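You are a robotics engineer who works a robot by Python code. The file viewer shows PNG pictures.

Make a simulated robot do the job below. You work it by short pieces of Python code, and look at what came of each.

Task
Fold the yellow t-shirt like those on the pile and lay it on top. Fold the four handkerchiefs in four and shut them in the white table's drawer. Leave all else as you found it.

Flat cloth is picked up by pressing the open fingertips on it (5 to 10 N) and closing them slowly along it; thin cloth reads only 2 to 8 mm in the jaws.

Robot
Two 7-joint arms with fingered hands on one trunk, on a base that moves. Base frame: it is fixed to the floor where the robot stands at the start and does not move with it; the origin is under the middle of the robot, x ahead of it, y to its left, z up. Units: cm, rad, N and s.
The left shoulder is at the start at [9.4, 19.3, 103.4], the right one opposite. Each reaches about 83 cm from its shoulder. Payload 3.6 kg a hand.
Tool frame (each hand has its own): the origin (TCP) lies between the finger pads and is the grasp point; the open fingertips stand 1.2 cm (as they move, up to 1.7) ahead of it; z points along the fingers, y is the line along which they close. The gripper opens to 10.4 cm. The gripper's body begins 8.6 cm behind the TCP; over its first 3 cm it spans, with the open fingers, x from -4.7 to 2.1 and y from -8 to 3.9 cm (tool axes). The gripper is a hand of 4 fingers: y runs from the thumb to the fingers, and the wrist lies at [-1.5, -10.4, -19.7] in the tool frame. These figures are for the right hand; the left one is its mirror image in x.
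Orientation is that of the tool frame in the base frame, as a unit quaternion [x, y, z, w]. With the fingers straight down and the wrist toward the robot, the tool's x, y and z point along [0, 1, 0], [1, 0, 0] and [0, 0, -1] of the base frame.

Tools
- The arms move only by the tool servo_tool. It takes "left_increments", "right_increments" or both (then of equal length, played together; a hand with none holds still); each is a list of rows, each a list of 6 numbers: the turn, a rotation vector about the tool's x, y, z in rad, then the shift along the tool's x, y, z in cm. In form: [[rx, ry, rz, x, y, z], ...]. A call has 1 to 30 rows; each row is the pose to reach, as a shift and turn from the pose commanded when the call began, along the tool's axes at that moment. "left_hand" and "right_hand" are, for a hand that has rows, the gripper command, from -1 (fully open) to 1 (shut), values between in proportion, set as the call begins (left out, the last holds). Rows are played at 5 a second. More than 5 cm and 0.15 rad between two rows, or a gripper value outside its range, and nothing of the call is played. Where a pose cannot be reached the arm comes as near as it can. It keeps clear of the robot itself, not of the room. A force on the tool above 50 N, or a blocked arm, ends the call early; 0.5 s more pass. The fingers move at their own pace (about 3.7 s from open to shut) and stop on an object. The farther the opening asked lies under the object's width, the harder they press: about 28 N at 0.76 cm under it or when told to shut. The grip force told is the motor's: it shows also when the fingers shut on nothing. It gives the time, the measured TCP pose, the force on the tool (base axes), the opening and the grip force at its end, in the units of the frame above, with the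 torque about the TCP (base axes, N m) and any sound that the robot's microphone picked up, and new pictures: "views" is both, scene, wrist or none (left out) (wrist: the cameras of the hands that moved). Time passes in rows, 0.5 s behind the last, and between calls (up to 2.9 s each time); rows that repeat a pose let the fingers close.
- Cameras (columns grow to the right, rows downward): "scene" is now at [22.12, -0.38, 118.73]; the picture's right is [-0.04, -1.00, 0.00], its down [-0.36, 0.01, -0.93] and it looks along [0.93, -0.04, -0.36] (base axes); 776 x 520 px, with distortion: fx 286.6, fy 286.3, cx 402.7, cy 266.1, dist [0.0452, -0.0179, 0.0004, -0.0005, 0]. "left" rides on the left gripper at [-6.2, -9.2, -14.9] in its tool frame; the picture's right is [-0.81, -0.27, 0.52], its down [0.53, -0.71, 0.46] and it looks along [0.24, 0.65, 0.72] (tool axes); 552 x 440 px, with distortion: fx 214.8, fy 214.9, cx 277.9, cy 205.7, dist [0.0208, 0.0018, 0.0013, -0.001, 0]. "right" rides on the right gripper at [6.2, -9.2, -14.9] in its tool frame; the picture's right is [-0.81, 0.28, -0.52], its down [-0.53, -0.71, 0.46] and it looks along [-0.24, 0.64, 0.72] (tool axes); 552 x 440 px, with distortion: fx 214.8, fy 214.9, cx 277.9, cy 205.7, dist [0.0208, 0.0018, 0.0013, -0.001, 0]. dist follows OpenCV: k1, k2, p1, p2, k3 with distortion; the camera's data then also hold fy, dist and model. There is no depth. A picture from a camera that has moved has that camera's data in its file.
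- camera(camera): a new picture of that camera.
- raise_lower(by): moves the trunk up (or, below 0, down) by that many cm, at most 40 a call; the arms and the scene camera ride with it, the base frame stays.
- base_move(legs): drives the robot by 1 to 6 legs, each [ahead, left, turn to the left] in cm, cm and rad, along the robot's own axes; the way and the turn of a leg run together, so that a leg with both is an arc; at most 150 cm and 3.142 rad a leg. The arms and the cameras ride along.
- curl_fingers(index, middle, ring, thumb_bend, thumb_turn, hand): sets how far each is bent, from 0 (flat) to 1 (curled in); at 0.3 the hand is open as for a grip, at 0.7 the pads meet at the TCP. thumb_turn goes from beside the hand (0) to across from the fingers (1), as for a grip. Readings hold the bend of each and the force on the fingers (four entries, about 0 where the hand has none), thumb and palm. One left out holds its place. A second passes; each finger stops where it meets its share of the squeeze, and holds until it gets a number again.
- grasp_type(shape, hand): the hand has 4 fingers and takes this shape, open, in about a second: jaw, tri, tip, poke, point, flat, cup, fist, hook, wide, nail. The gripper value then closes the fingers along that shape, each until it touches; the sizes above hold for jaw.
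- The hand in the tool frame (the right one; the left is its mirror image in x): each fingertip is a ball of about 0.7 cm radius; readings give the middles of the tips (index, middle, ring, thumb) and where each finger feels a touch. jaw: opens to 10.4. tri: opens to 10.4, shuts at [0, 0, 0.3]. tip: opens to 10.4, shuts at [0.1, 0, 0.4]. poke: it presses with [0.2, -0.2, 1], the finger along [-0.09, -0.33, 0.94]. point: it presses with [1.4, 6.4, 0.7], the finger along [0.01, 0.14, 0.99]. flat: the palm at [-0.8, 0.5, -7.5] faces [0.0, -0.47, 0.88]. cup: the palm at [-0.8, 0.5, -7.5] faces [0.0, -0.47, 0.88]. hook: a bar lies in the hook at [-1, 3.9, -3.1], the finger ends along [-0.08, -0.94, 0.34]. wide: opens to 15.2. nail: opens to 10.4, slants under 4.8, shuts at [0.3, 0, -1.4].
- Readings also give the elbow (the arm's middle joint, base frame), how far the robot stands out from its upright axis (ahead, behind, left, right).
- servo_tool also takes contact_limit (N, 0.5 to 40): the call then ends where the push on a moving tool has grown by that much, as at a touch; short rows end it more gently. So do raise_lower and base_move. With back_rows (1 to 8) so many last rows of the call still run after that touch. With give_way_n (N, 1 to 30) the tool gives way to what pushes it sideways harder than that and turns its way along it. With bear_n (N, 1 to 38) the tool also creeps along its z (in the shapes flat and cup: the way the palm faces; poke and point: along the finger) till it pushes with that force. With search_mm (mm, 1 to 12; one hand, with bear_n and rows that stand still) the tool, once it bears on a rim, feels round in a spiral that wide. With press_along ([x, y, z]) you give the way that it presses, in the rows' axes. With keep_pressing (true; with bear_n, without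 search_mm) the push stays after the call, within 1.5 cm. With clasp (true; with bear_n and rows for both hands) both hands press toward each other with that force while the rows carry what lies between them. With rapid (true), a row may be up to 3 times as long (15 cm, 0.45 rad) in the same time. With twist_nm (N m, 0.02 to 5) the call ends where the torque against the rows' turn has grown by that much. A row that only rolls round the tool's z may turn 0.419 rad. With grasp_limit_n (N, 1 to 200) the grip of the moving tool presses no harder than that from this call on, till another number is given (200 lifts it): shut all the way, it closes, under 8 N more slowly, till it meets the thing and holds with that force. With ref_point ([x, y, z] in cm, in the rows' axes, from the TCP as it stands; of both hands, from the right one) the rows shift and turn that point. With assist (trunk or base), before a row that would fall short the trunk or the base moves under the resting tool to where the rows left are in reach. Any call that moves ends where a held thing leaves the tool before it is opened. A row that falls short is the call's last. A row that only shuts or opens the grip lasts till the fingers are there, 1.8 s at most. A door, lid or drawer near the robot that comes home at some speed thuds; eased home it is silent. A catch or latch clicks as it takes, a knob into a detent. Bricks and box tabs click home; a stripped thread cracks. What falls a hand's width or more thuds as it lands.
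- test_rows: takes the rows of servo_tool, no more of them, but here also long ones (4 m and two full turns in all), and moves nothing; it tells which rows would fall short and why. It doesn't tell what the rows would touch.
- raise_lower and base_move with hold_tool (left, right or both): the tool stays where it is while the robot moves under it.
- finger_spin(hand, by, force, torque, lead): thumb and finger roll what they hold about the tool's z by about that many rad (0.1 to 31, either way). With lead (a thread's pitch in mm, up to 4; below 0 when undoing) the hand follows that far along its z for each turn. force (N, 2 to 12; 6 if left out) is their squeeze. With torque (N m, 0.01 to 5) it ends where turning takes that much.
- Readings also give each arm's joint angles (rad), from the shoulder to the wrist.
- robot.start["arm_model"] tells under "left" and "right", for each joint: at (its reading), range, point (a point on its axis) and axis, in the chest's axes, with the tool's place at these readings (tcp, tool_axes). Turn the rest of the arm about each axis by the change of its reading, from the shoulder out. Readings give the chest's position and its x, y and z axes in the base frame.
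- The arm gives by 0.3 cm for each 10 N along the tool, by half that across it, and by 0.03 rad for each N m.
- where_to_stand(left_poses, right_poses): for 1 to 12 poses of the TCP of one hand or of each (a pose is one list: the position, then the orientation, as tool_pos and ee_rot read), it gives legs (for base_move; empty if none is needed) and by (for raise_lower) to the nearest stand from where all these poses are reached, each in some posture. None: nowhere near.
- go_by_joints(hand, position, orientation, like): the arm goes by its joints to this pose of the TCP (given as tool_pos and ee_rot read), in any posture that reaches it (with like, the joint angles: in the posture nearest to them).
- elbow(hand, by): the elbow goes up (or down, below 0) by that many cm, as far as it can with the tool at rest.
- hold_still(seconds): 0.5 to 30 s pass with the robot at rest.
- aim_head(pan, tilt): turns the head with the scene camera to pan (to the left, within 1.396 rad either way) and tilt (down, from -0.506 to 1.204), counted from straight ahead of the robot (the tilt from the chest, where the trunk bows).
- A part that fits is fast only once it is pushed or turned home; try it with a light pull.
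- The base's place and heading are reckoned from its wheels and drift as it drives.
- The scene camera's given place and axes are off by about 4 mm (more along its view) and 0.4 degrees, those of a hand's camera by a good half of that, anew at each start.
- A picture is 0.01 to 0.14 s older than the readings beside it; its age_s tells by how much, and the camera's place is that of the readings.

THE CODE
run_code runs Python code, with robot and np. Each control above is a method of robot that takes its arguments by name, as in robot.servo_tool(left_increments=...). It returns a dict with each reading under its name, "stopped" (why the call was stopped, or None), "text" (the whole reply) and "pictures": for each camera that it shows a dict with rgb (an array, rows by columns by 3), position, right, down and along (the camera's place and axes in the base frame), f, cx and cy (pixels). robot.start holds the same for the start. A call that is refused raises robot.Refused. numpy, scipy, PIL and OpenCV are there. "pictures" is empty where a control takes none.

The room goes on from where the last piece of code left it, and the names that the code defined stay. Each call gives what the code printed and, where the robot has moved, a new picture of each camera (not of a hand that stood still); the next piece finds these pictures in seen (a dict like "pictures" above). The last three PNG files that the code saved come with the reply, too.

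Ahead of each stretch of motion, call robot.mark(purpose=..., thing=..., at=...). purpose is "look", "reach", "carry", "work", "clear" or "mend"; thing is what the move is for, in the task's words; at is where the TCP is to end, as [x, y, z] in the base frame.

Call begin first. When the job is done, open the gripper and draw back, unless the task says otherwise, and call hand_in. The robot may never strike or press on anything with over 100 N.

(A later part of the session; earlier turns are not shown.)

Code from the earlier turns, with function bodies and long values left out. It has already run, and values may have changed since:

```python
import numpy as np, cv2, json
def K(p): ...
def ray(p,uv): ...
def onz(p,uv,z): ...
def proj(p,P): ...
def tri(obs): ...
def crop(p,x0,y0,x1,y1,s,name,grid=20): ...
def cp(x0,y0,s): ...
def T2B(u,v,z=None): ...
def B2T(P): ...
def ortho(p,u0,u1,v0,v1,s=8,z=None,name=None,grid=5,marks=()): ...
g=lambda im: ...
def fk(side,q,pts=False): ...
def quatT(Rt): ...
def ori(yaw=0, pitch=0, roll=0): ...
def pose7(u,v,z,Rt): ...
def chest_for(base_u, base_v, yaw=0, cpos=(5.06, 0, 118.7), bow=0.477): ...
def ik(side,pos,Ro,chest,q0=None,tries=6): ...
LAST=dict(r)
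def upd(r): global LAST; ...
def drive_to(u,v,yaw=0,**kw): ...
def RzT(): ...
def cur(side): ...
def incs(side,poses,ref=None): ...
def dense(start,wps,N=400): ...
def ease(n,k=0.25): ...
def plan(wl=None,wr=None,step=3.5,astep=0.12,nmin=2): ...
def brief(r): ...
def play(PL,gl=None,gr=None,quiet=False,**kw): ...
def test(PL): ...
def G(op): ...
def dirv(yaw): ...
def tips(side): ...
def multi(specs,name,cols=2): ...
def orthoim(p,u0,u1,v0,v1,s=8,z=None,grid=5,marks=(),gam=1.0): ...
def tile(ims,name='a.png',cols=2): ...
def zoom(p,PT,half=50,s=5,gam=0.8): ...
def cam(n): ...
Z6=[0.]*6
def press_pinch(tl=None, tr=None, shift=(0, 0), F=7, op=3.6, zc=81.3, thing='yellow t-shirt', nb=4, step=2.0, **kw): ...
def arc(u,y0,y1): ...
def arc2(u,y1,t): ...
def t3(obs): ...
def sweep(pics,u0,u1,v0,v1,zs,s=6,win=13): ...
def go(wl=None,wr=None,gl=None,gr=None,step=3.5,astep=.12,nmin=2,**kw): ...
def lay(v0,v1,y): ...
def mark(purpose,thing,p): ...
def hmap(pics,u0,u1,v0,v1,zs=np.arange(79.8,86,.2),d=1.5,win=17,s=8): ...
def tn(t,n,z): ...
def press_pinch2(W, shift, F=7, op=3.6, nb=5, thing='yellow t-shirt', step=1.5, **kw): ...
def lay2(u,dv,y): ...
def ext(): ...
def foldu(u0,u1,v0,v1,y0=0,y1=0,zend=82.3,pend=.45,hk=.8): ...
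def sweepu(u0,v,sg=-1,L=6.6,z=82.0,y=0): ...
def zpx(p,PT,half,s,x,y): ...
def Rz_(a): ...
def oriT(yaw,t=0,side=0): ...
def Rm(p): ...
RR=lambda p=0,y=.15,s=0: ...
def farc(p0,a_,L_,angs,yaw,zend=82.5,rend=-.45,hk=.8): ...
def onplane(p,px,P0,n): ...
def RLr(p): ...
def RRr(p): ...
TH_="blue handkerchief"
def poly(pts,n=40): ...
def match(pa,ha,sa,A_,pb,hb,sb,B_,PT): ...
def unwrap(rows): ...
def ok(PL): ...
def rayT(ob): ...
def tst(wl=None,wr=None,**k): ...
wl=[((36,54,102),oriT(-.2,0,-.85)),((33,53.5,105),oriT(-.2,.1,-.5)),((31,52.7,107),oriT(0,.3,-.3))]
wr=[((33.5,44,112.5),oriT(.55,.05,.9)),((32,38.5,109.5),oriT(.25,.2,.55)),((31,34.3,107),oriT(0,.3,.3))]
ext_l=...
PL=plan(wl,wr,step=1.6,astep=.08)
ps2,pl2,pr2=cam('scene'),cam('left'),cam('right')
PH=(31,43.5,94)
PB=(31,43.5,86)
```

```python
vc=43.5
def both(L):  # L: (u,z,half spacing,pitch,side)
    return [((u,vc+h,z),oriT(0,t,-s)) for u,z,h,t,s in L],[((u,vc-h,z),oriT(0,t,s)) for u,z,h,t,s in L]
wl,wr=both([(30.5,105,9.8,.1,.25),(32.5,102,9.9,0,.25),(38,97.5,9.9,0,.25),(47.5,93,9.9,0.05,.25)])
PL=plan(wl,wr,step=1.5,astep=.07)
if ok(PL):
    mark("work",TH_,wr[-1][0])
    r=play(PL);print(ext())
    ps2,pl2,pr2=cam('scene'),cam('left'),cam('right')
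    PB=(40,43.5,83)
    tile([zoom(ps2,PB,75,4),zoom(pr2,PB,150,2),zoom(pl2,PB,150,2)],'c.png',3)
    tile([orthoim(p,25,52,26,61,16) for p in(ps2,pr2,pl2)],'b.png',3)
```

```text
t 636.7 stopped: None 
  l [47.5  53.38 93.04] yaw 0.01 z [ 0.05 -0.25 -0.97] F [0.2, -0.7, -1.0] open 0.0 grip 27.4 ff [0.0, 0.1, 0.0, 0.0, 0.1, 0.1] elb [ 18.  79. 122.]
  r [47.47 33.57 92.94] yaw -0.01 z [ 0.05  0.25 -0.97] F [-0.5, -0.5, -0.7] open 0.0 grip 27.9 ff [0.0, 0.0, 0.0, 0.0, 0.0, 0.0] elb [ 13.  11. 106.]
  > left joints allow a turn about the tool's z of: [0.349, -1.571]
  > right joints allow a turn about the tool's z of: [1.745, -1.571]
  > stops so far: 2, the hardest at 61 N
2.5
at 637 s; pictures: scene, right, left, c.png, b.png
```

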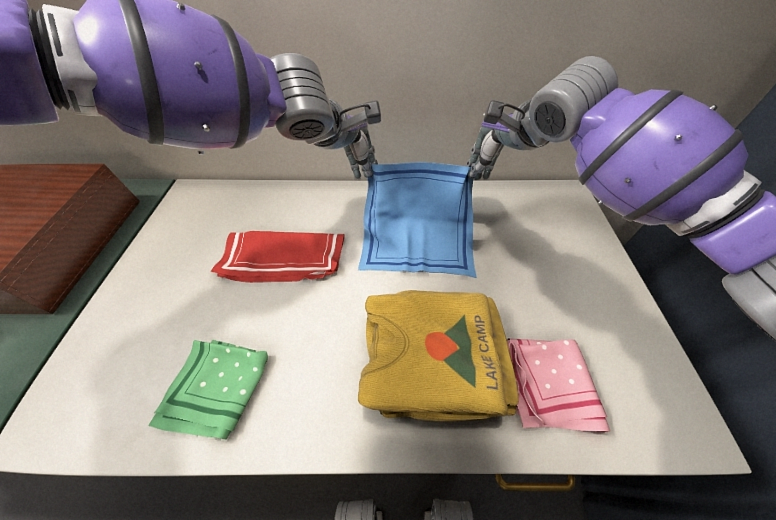

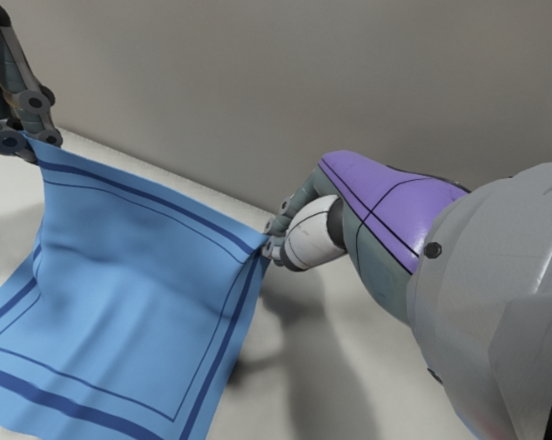

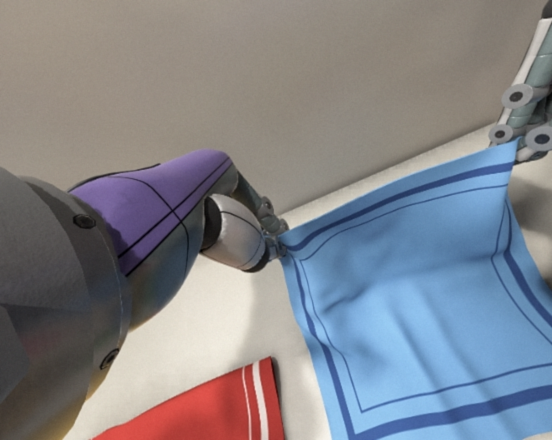

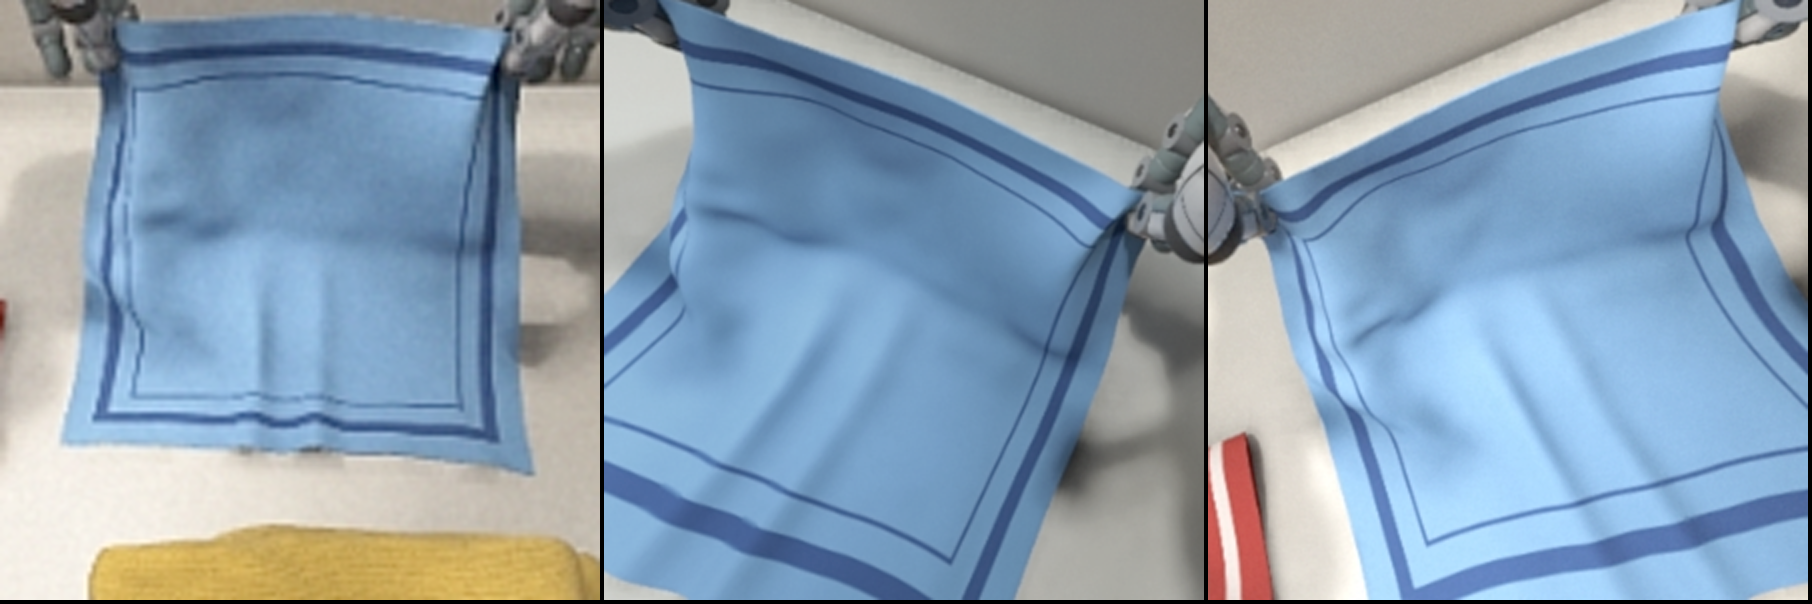

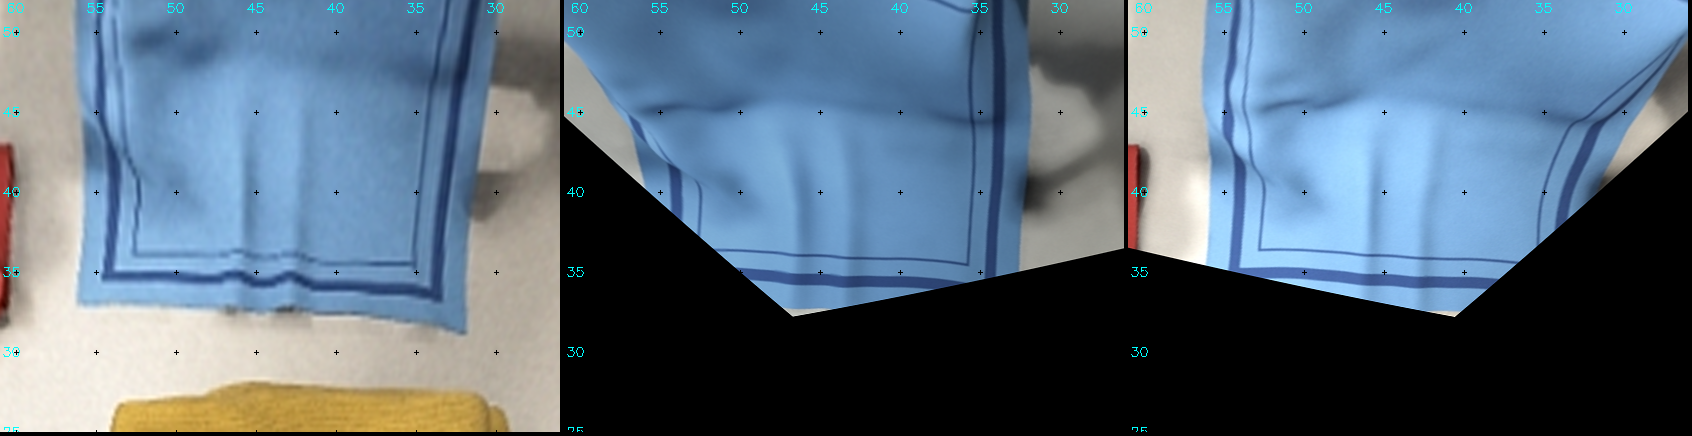

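```python
wl=[((44.3,53.5,91.5),oriT(0,.1,-.25)),((39.8,53.7,89),oriT(0,.2,-.2)),((36.5,53.9,85.6),oriT(0,.28,-.15)),((35.0,54.0,82.8),oriT(0,.33,-.12))]
wr=[((43.8,33.6,91.5),oriT(0,.1,.25)),((39.1,33.8,89),oriT(0,.2,.2)),((35.6,33.9,85.6),oriT(0,.28,.15)),((34.0,34.0,82.8),oriT(0,.33,.12))]
PL=plan(wl,wr,step=1.5,astep=.07)
if ok(PL):
    mark("work",TH_,wr[-1][0])
    r=play(PL);print(ext())
    ps2,pl2,pr2=cam('scene'),cam('left'),cam('right')
    PB=(38,43.5,82)
    tile([zoom(ps2,PB,75,4),zoom(pr2,PB,150,2),zoom(pl2,PB,150,2)],'c.png',3)
    tile([orthoim(p,25,52,26,61,16,z=81) for p in(ps2,pr2,pl2)],'b.png',3)
```

```text
t 640.2 stopped: None 
  l [35.   53.96 82.78] yaw 0.04 z [ 0.33 -0.12 -0.94] F [-0.2, 0.9, -0.7] open 0.0 grip 28.2 ff [0.1, 0.0, 0.0, 0.1, 0.0, 0.0] elb [ 16.  82. 113.]
  r [33.95 34.07 82.85] yaw -0.05 z [ 0.32  0.11 -0.94] F [0.1, -0.6, -0.4] open 0.0 grip 27.6 ff [0.0, 0.0, 0.1, 0.0, 0.1, 0.1] elb [ 3.  6. 99.]
  > left joints allow a turn about the tool's z of: [6.109, -1.745]
  > right joints allow a turn about the tool's z of: [1.92, -1.047]
  > stops so far: 2, the hardest at 61 N
-1.5
at 641 s; pictures: scene, right, left, c.png, b.png
```

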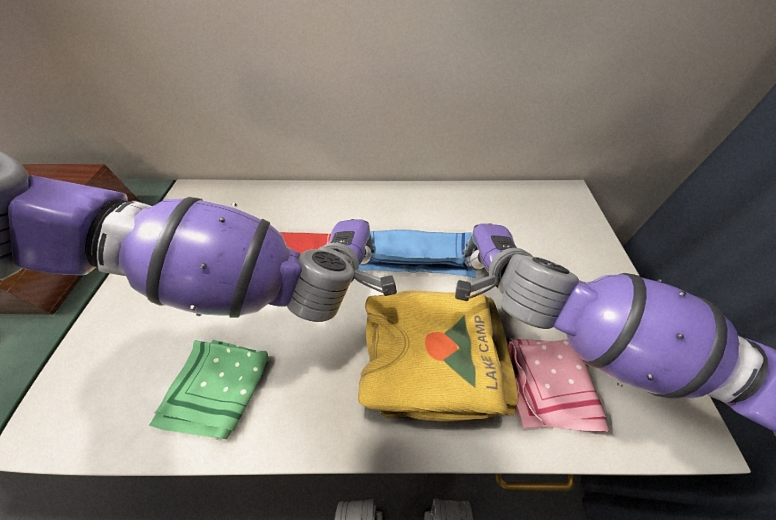

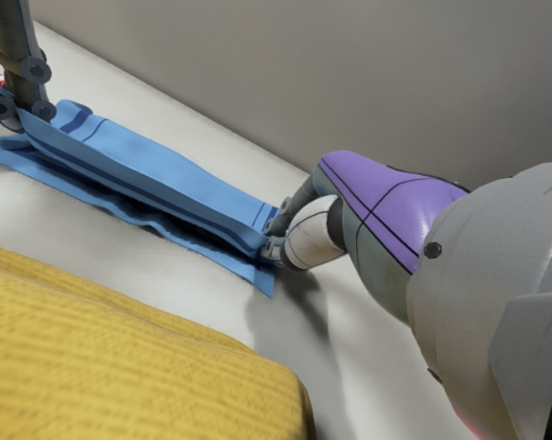

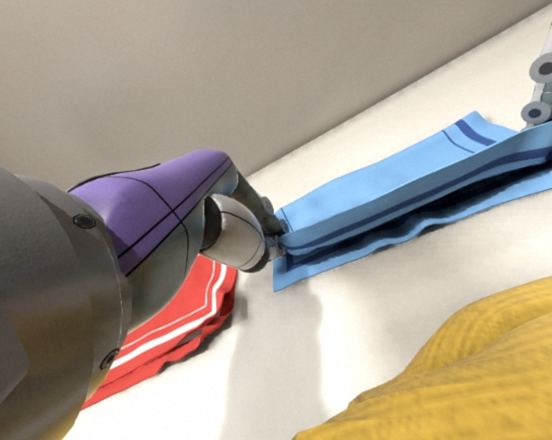

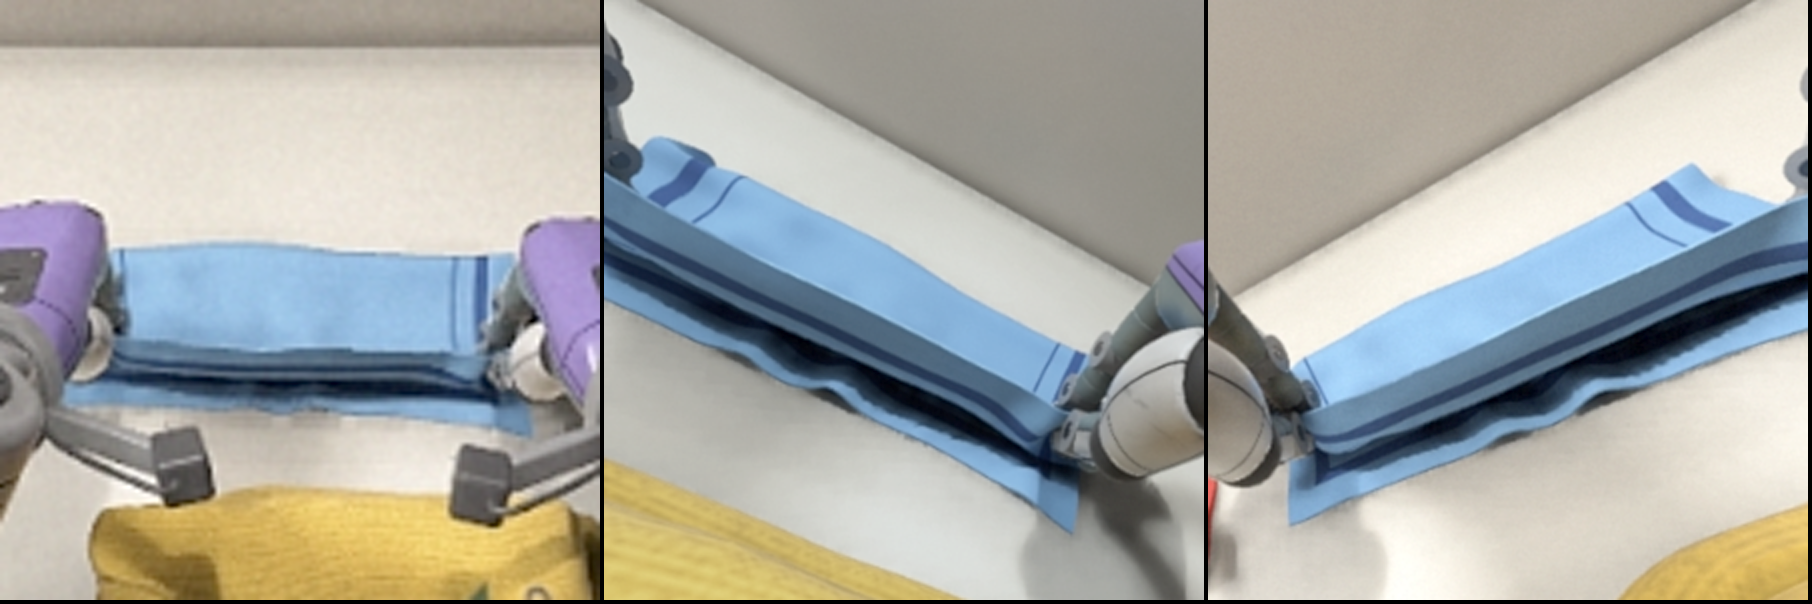

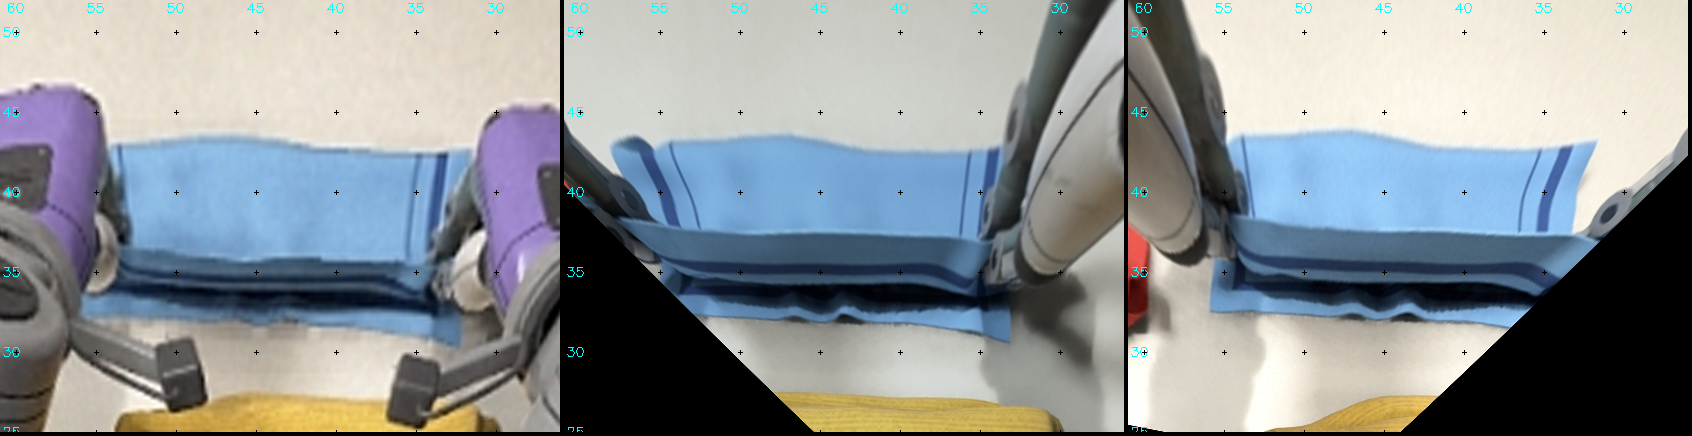

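```python
mark("work",TH_,(33.9,34,82.7))
r=go([((34.9,54,82.7),oriT(0,.47,-.12))],[((33.9,34,82.7),oriT(0,.47,.12))],step=1,astep=.07,quiet=True)
mark("clear",TH_,(32,28,92))
r=upd(robot.servo_tool(left_increments=[Z6]*2,right_increments=[Z6]*2,left_hand=G(2.8),right_hand=G(2.8)))
wl=[((33.6,55,84.8),oriT(0,.45,-.12)),((32,60,93),oriT(0,.3,-.15))]
wr=[((32.6,33,84.8),oriT(0,.45,.12)),((32,28.5,93),oriT(0,.3,.15))]
r=go(wl,wr,step=1.8);print(ext())
```

```text
t 645.4 stopped: None 
  l [31.93 59.99 93.03] yaw 0.04 z [ 0.3  -0.15 -0.94] F [0.1, -0.5, -0.6] open 3.0 grip 0.0 ff [0.0, 0.0, 0.1, 0.0, 0.1, 0.0] elb [ 10.  90. 120.]
  r [31.99 28.45 92.96] yaw -0.04 z [ 0.29  0.14 -0.95] F [-0.3, -0.5, -0.5] open 2.85 grip 0.0 ff [0.1, 0.0, 0.1, 0.1, 0.0, 0.1] elb [  0.   0. 107.]
  > left joints allow a turn about the tool's z of: [1.047, -1.571]
  > right joints allow a turn about the tool's z of: [0.873, -0.698]
  > stops so far: 2, the hardest at 61 N
-7.5
at 645 s; pictures: scene, right, left
```

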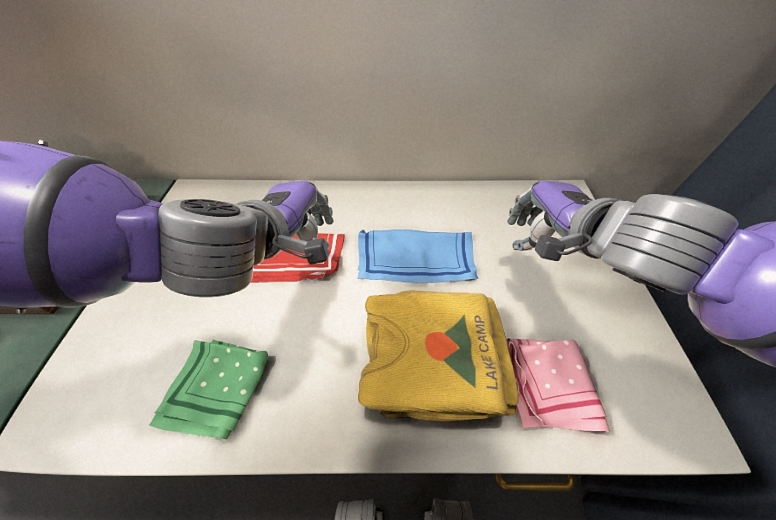

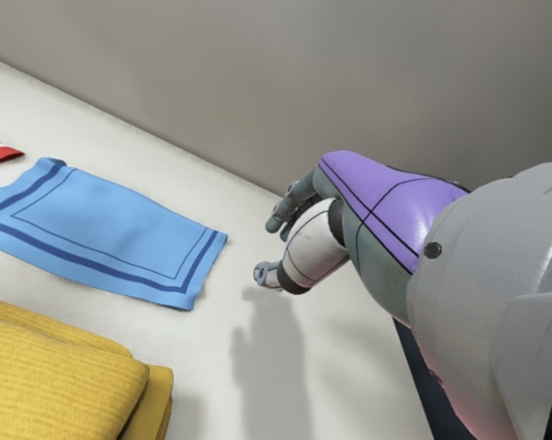

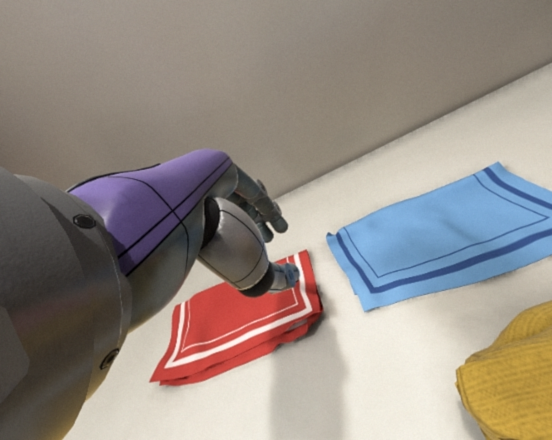

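```python
ps2,pl2,pr2=cam('scene'),cam('left'),cam('right')
PB=(38,43.5,82)
tile([zoom(ps2,PB,75,4),zoom(pr2,PB,100,3),zoom(pl2,PB,100,3)],'c.png',3)
tile([orthoim(p,25,52,26,61,16,z=81) for p in(ps2,pr2,pl2)],'b.png',3)
```

```text
at 645 s; pictures: c.png, b.png
```

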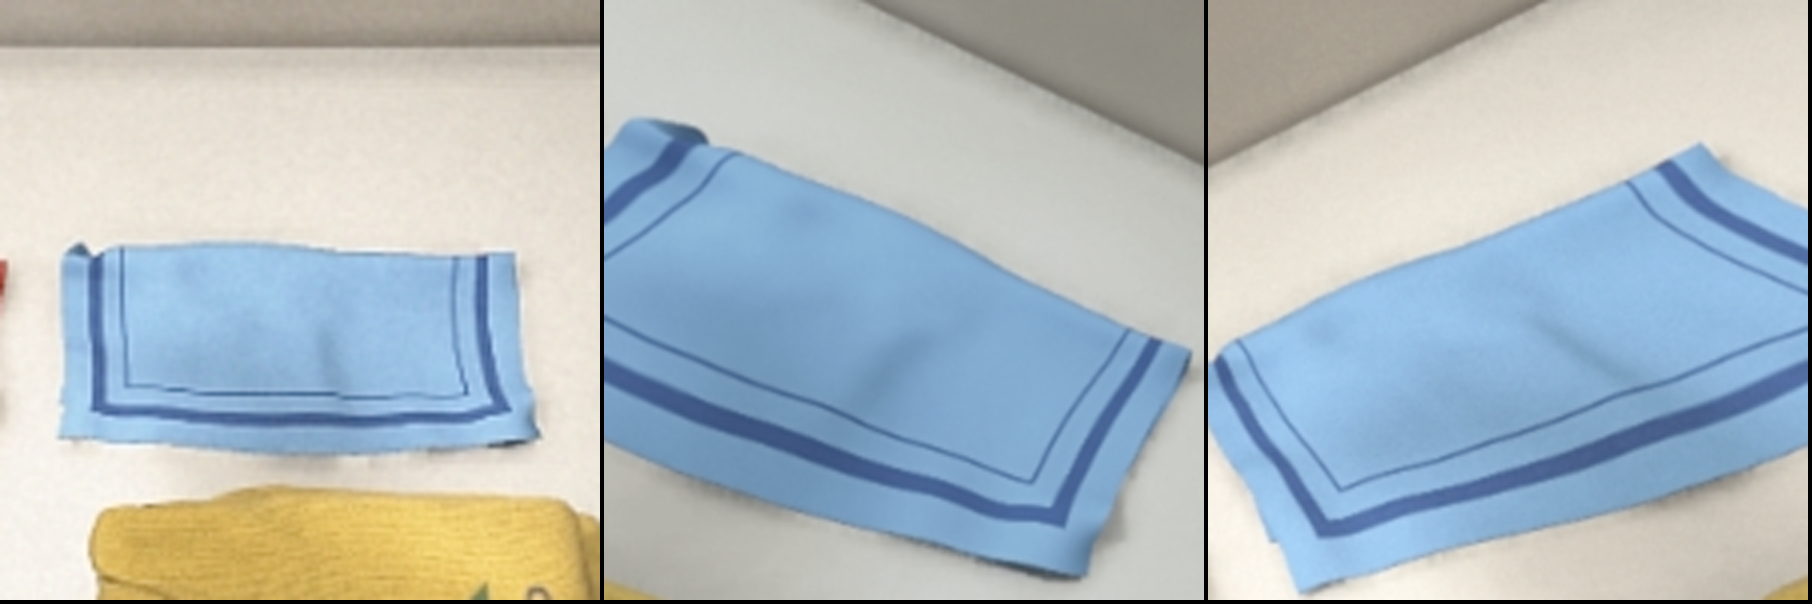

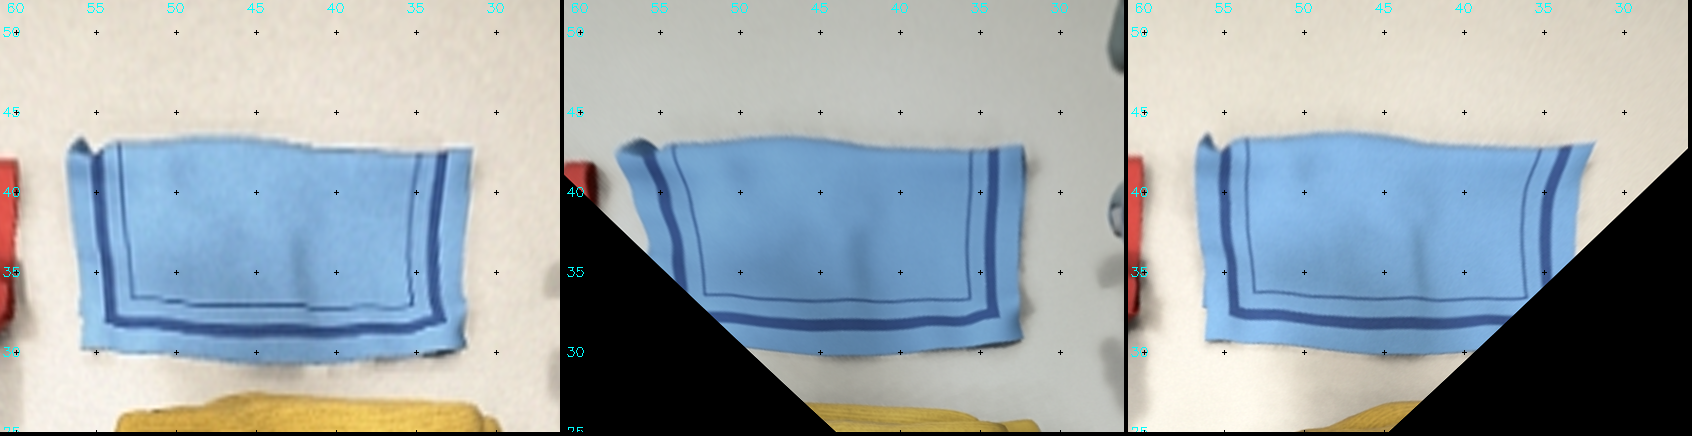

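```python
MEND=False
Rl=oriT(-1.57,0,0)
print('edge',t3([zpx(pl2,PB,100,3,30,470),zpx(ps2,PB,75,4,63,340)]))
W={'left':[((35,58,89),oriT(-.9,.1,-.05)),((37,55.4,84.5),Rl),((37,55.35,81.8),Rl)]}
PL=plan([W['left'][0],W['left'][1]],[((27,33,98),oriT(0,.5,.25))],step=2,astep=.12)
if ok(PL):
    mark("reach",TH_,(37,55.35,81.8))
    r=play(PL,G(3.6));print(ext())
    pl3=cam('left');ps3=cam('scene')
    print(tips('left').round(1))
    tile([orthoim(p,27,47,48,64,30,z=80.7,marks=[(37,52.8),(37,57.9)]) for p in(ps3,pl3,pl2)],'b.png',3)
```

```text
edge (array([36.37, 56.27, 80.9 ]), [0.07, 0.07])
TEST FAIL 18 rows: right hand would fall short: row 11, 12, 13, 14, 15, 16, 17, 18 (row 11: joint 4 at its end (1 is at the shoulder); short by 0.6 cm and 0.017 rad; the last pose is in reach with the trunk moved by 5.0 cm; with assist the robot looks for a place from which the rows are in reach)
at 645 s; pictures: scene
```

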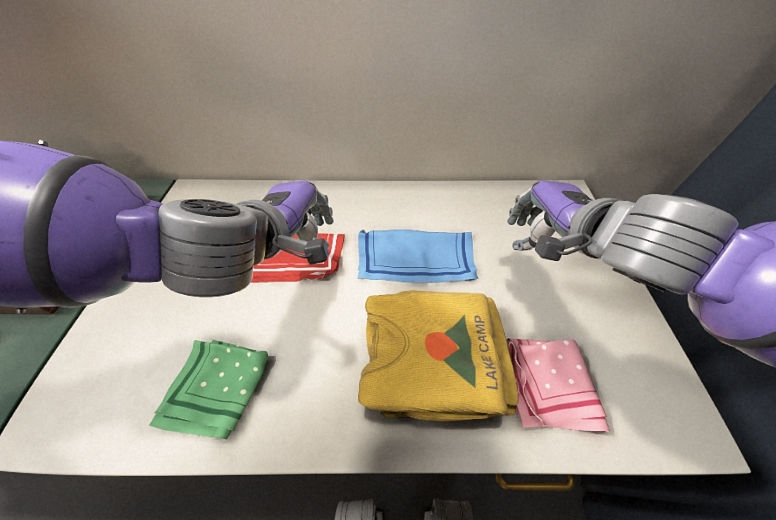

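```python
PL=plan([W['left'][0],W['left'][1]],None,step=2,astep=.12)
if ok(PL):
    mark("reach",TH_,(37,55.35,81.8))
    r=play(PL,G(3.6));print(ext())
    pl3=cam('left');ps3=cam('scene')
    print(tips('left').round(1))
    tile([orthoim(p,27,47,48,64,30,z=80.7,marks=[(37,52.8),(37,57.9)]) for p in(ps3,pl3,pl2)],'b.png',3)
```

```text
t 649.6 stopped: None 
  l [37.   55.45 84.44] yaw -1.56 z [ 0. -0. -1.] F [-0.1, -0.5, -0.6] open 3.57 grip 0.1 ff [0.0, 0.0, 0.1, 0.0, 0.0, 0.0] elb [ 16.  81. 114.]
  r [32.03 28.47 92.99] yaw -0.05 z [ 0.29  0.14 -0.95] F [-0.3, -0.4, -0.6] open 2.85 grip 0.1 ff [0.0, 0.0, 0.0, 0.1, 0.1, 0.0] elb [  0.   0. 107.]
  > left joints allow a turn about the tool's z of: [1.047, -0.524]
  > stops so far: 2, the hardest at 61 N
-7.5
[[36.4 53.  84. ]
 [38.1 52.9 84.1]
 [39.9 53.  84.5]
 [37.  58.  84.2]]
at 650 s; pictures: scene, left, b.png
```

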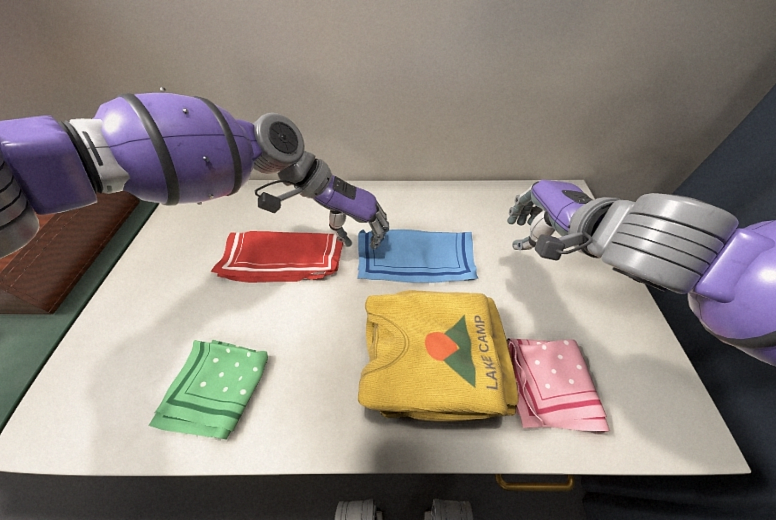

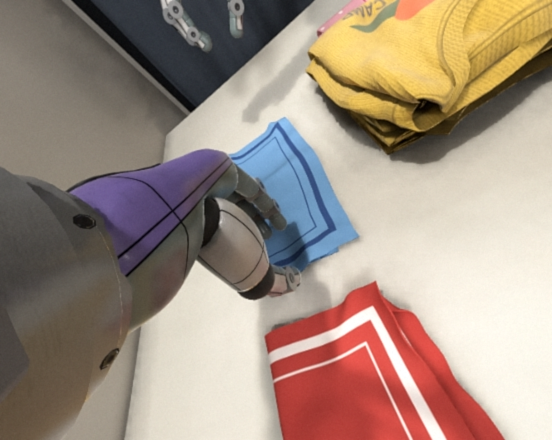

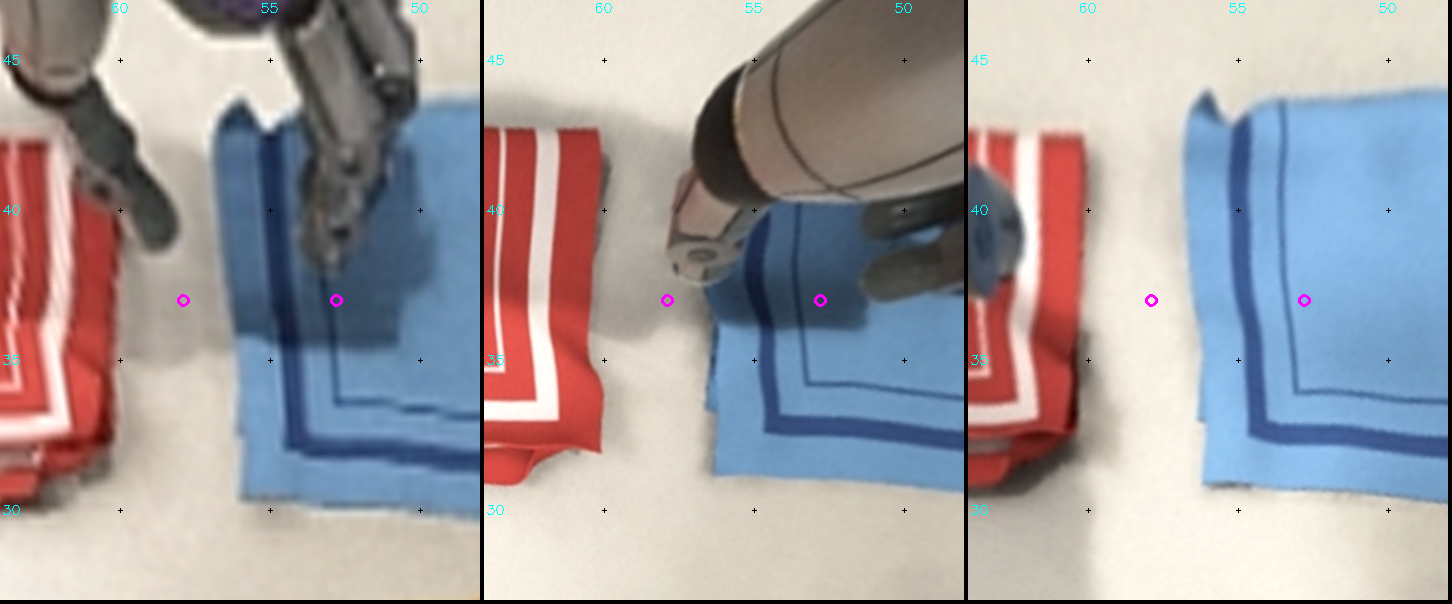

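```python
r=press_pinch2({'left':[((37,55.3,81.8),Rl)]},{'left':1.8},F=7,op=3.6,nb=4,thing=TH_)
pl3=cam('left');ps3=cam('scene')
mark("carry",TH_,(37,51,88))
r=go([((37,53,84),Rl),((37,51.5,88),Rl)],None,step=1.2)
pl4=cam('left');ps4=cam('scene');pr4=cam('right')
PT=(37,53,84)
tile([zoom(ps3,PT,37,8),zoom(pl3,PT,60,5),zoom(pr4,PT,60,5),zoom(ps4,PT,37,8),zoom(pl4,PT,100,3)],'b.png',3)
```

```text
t 651.7 stopped: None 
  l [37.1  55.21 81.23] yaw -1.57 z [-0. -0. -1.] F [-1.1, 0.0, 7.5] open 3.6 grip 0.1 ff [0.0, 0.0, 0.0, 0.1, 0.0, 0.0] elb [ 16.  80. 112.]
  r [31.97 28.47 92.98] yaw -0.05 z [ 0.29  0.14 -0.95] F [-0.2, -0.5, -0.7] open 2.85 grip 0.0 ff [0.0, 0.1, 0.0, 0.1, 0.0, 0.1] elb [  0.   0. 107.]
  > left joints allow a turn about the tool's z of: [0.873, -0.524]
  > stops so far: 2, the hardest at 61 N
t 654.0 stopped: None 
  l [37.12 53.49 81.27] yaw -1.57 z [ 0.  0. -1.] F [-14.3, 26.9, 11.5] open 0.0 grip 27.7 ff [0.1, 0.0, 0.0, 0.0, 0.1, 0.0] elb [ 17.  79. 112.]
  r [31.98 28.49 93.  ] yaw -0.05 z [ 0.29  0.14 -0.95] F [-0.2, -0.4, -0.7] open 2.85 grip 0.1 ff [0.1, 0.0, 0.0, 0.0, 0.1, 0.0] elb [  0.   0. 107.]
  > left joints allow a turn about the tool's z of: [0.873, -0.524]
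  > stops so far: 2, the hardest at 61 N
t 656.4 stopped: None 
  l [36.92 51.52 87.55] yaw -1.57 z [-0.  0. -1.] F [0.1, -0.4, -0.7] open 0.0 grip 28.3 ff [0.0, 0.0, 0.0, 0.0, 0.0, 0.1] elb [ 17.  80. 116.]
  r [32.03 28.47 92.99] yaw -0.05 z [ 0.29  0.14 -0.95] F [-0.1, -0.5, -0.6] open 2.85 grip 0.0 ff [0.0, 0.0, 0.1, 0.0, 0.0, 0.1] elb [  0.   0. 107.]
  > left joints allow a turn about the tool's z of: [1.222, -0.524]
  > stops so far: 2, the hardest at 61 N
at 656 s; pictures: scene, left, b.png
```

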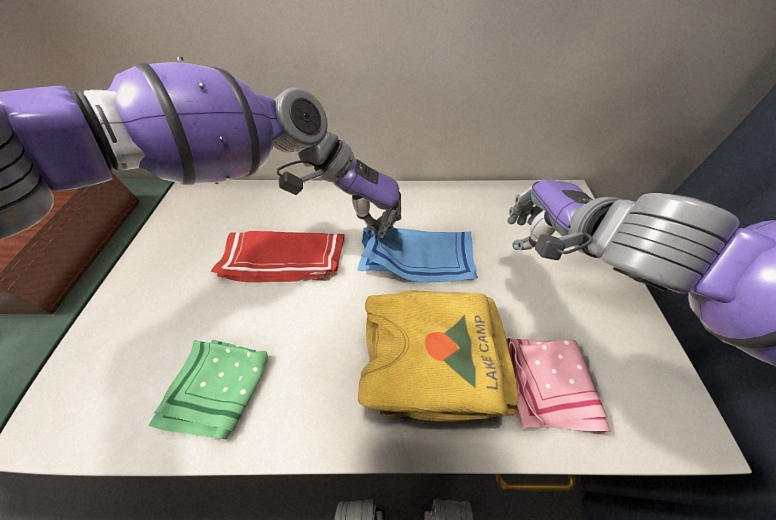

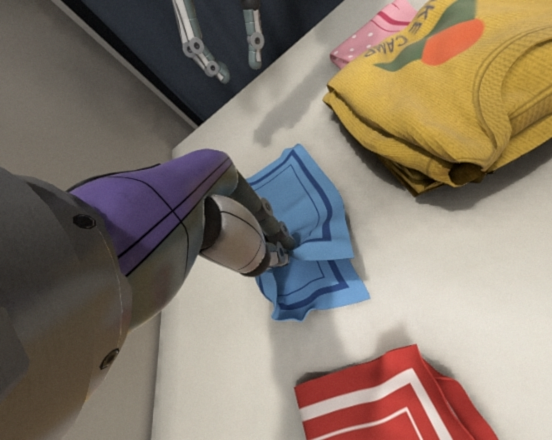

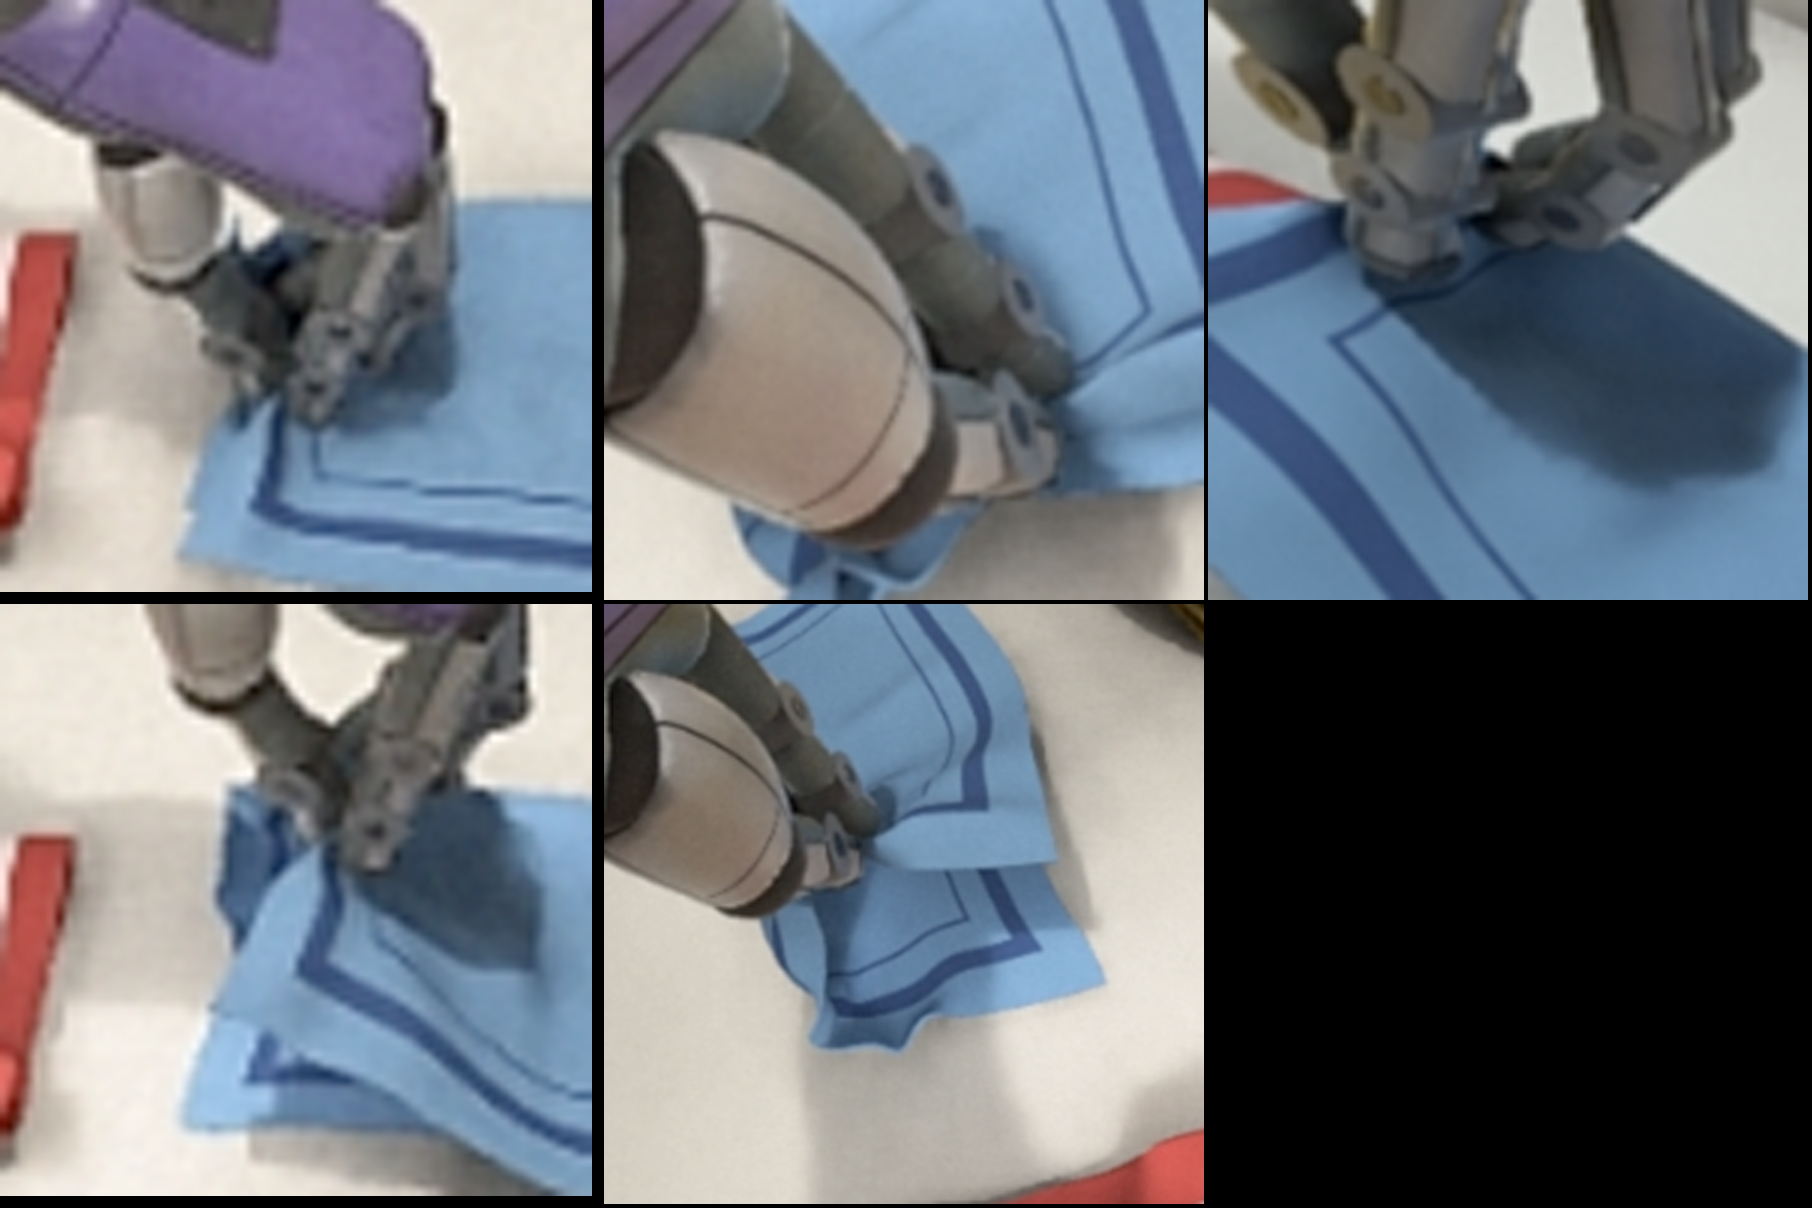

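```python
MEND=True
mark("work",TH_,(37.8,54.3,82.3))
r=go([((37.4,53,84.8),oriT(-1.57,.2)),((37.8,54.4,82.3),oriT(-1.57,.4))],None,step=1.2,astep=.08,quiet=True)
mark("clear",TH_,(37,50,88))
r=upd(robot.servo_tool(left_increments=[Z6]*2,left_hand=G(2.0)))
r=go([((37.8,55.6,83),oriT(-1.57,.4)),((37.6,56.5,86),oriT(-1.57,.3)),((37,50,90),oriT(-1.57,.1))],None,step=1.6,gl=G(3.2))
pl4=cam('left');ps4=cam('scene');pr4=cam('right')
tile([orthoim(p,25,50,26,62,16,z=80.7) for p in(ps4,pr4,pl4)],'b.png',3)
```

```text
t 662.3 stopped: None 
  l [37.06 50.   90.  ] yaw -1.56 z [-0.   -0.1  -0.99] F [0.2, -0.4, -0.6] open 3.27 grip 0.0 ff [0.1, 0.1, 0.1, 0.0, 0.1, 0.0] elb [ 17.  80. 114.]
  r [32.03 28.46 92.95] yaw -0.05 z [ 0.29  0.14 -0.95] F [0.0, -0.4, -0.5] open 2.85 grip 0.1 ff [0.0, 0.0, 0.1, 0.0, 0.0, 0.1] elb [  0.   0. 107.]
  > left joints allow a turn about the tool's z of: [1.222, -0.524]
  > stops so far: 2, the hardest at 61 N
at 662 s; pictures: scene, left, b.png
```

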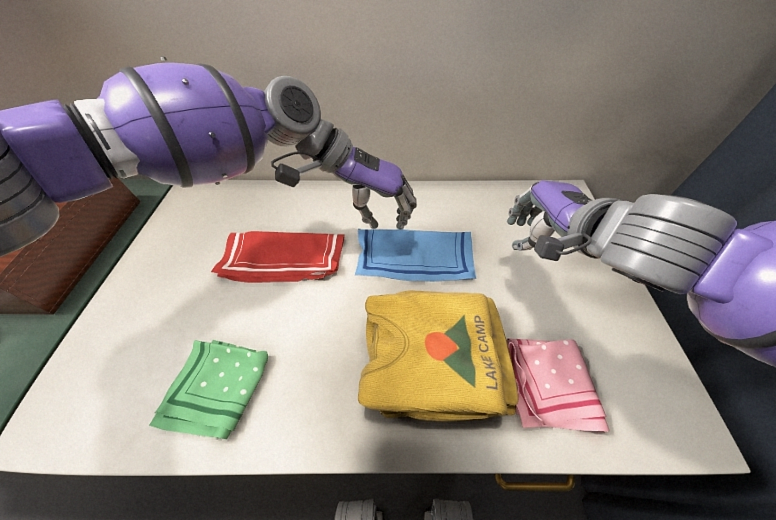

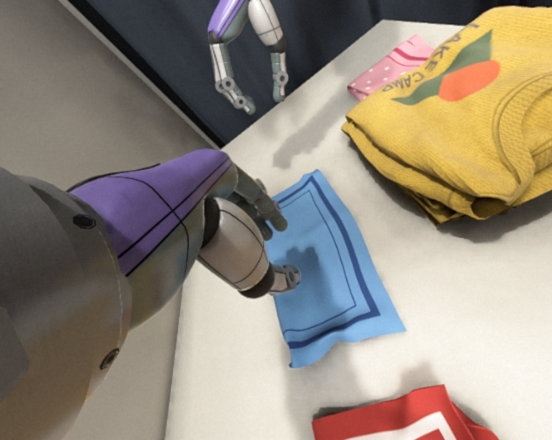

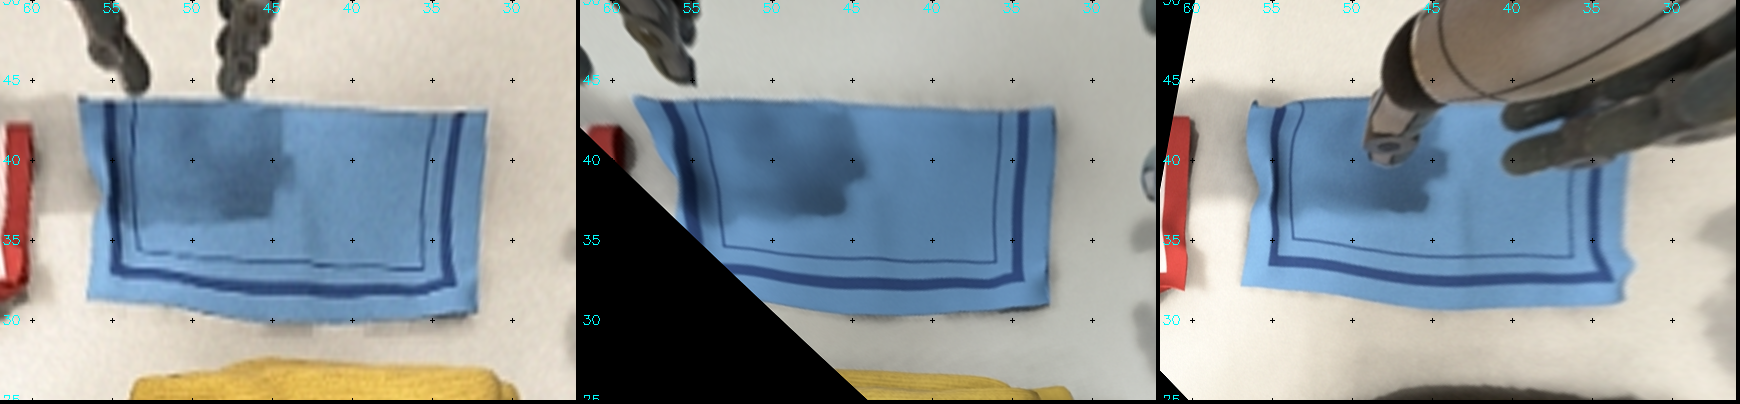

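```python
Rl=oriT(-1.57,0,0)
wl=[((37,42,89.5),oriT(-1.57,.03)),((36.9,35,87),Rl),((36.9,33.7,84.3),Rl)]
wr=[((38,21,97),oriT(0,.55,.1)),((45,17,100),oriT(0,.85,0))]
PL=plan(wl,wr,step=2,astep=.1)
if ok(PL):
    mark("reach",TH_,(36.9,33.7,81.7))
    r=play(PL,G(3.3),G(3.5));print(ext())
    pl3=cam('left');ps3=cam('scene');pr3=cam('right')
    T_=tips('left');print(T_.round(1))
    tile([orthoim(p,27,47,26,42,30,z=80.6,marks=[t[:2] for t in T_]) for p in(ps3,pl3,pr3)],'b.png',3)
```

```text
t 665.4 stopped: None 
  l [36.82 33.7  84.32] yaw -1.57 z [-0.  0. -1.] F [0.1, -0.3, -0.7] open 3.27 grip 0.1 ff [0.0, 0.1, 0.0, 0.0, 0.0, 0.0] elb [ 20.  65. 112.]
  r [ 45.    16.93 100.07] yaw -0.01 z [ 0.75  0.   -0.66] F [-0.2, -0.7, -0.7] open 3.39 grip 0.1 ff [0.1, 0.0, 0.1, 0.0, 0.1, 0.0] elb [ -1.   0. 107.]
  > left joints allow a turn about the tool's z of: [0.349, -0.349]
  > right joints allow a turn about the tool's z of: [5.061, -5.236]
  > stops so far: 2, the hardest at 61 N
-7.5
[[36.2 31.3 83.9]
 [38.  31.4 84. ]
 [39.6 31.3 84.3]
 [36.8 36.1 84.1]]
at 665 s; pictures: scene, right, left, b.png
```

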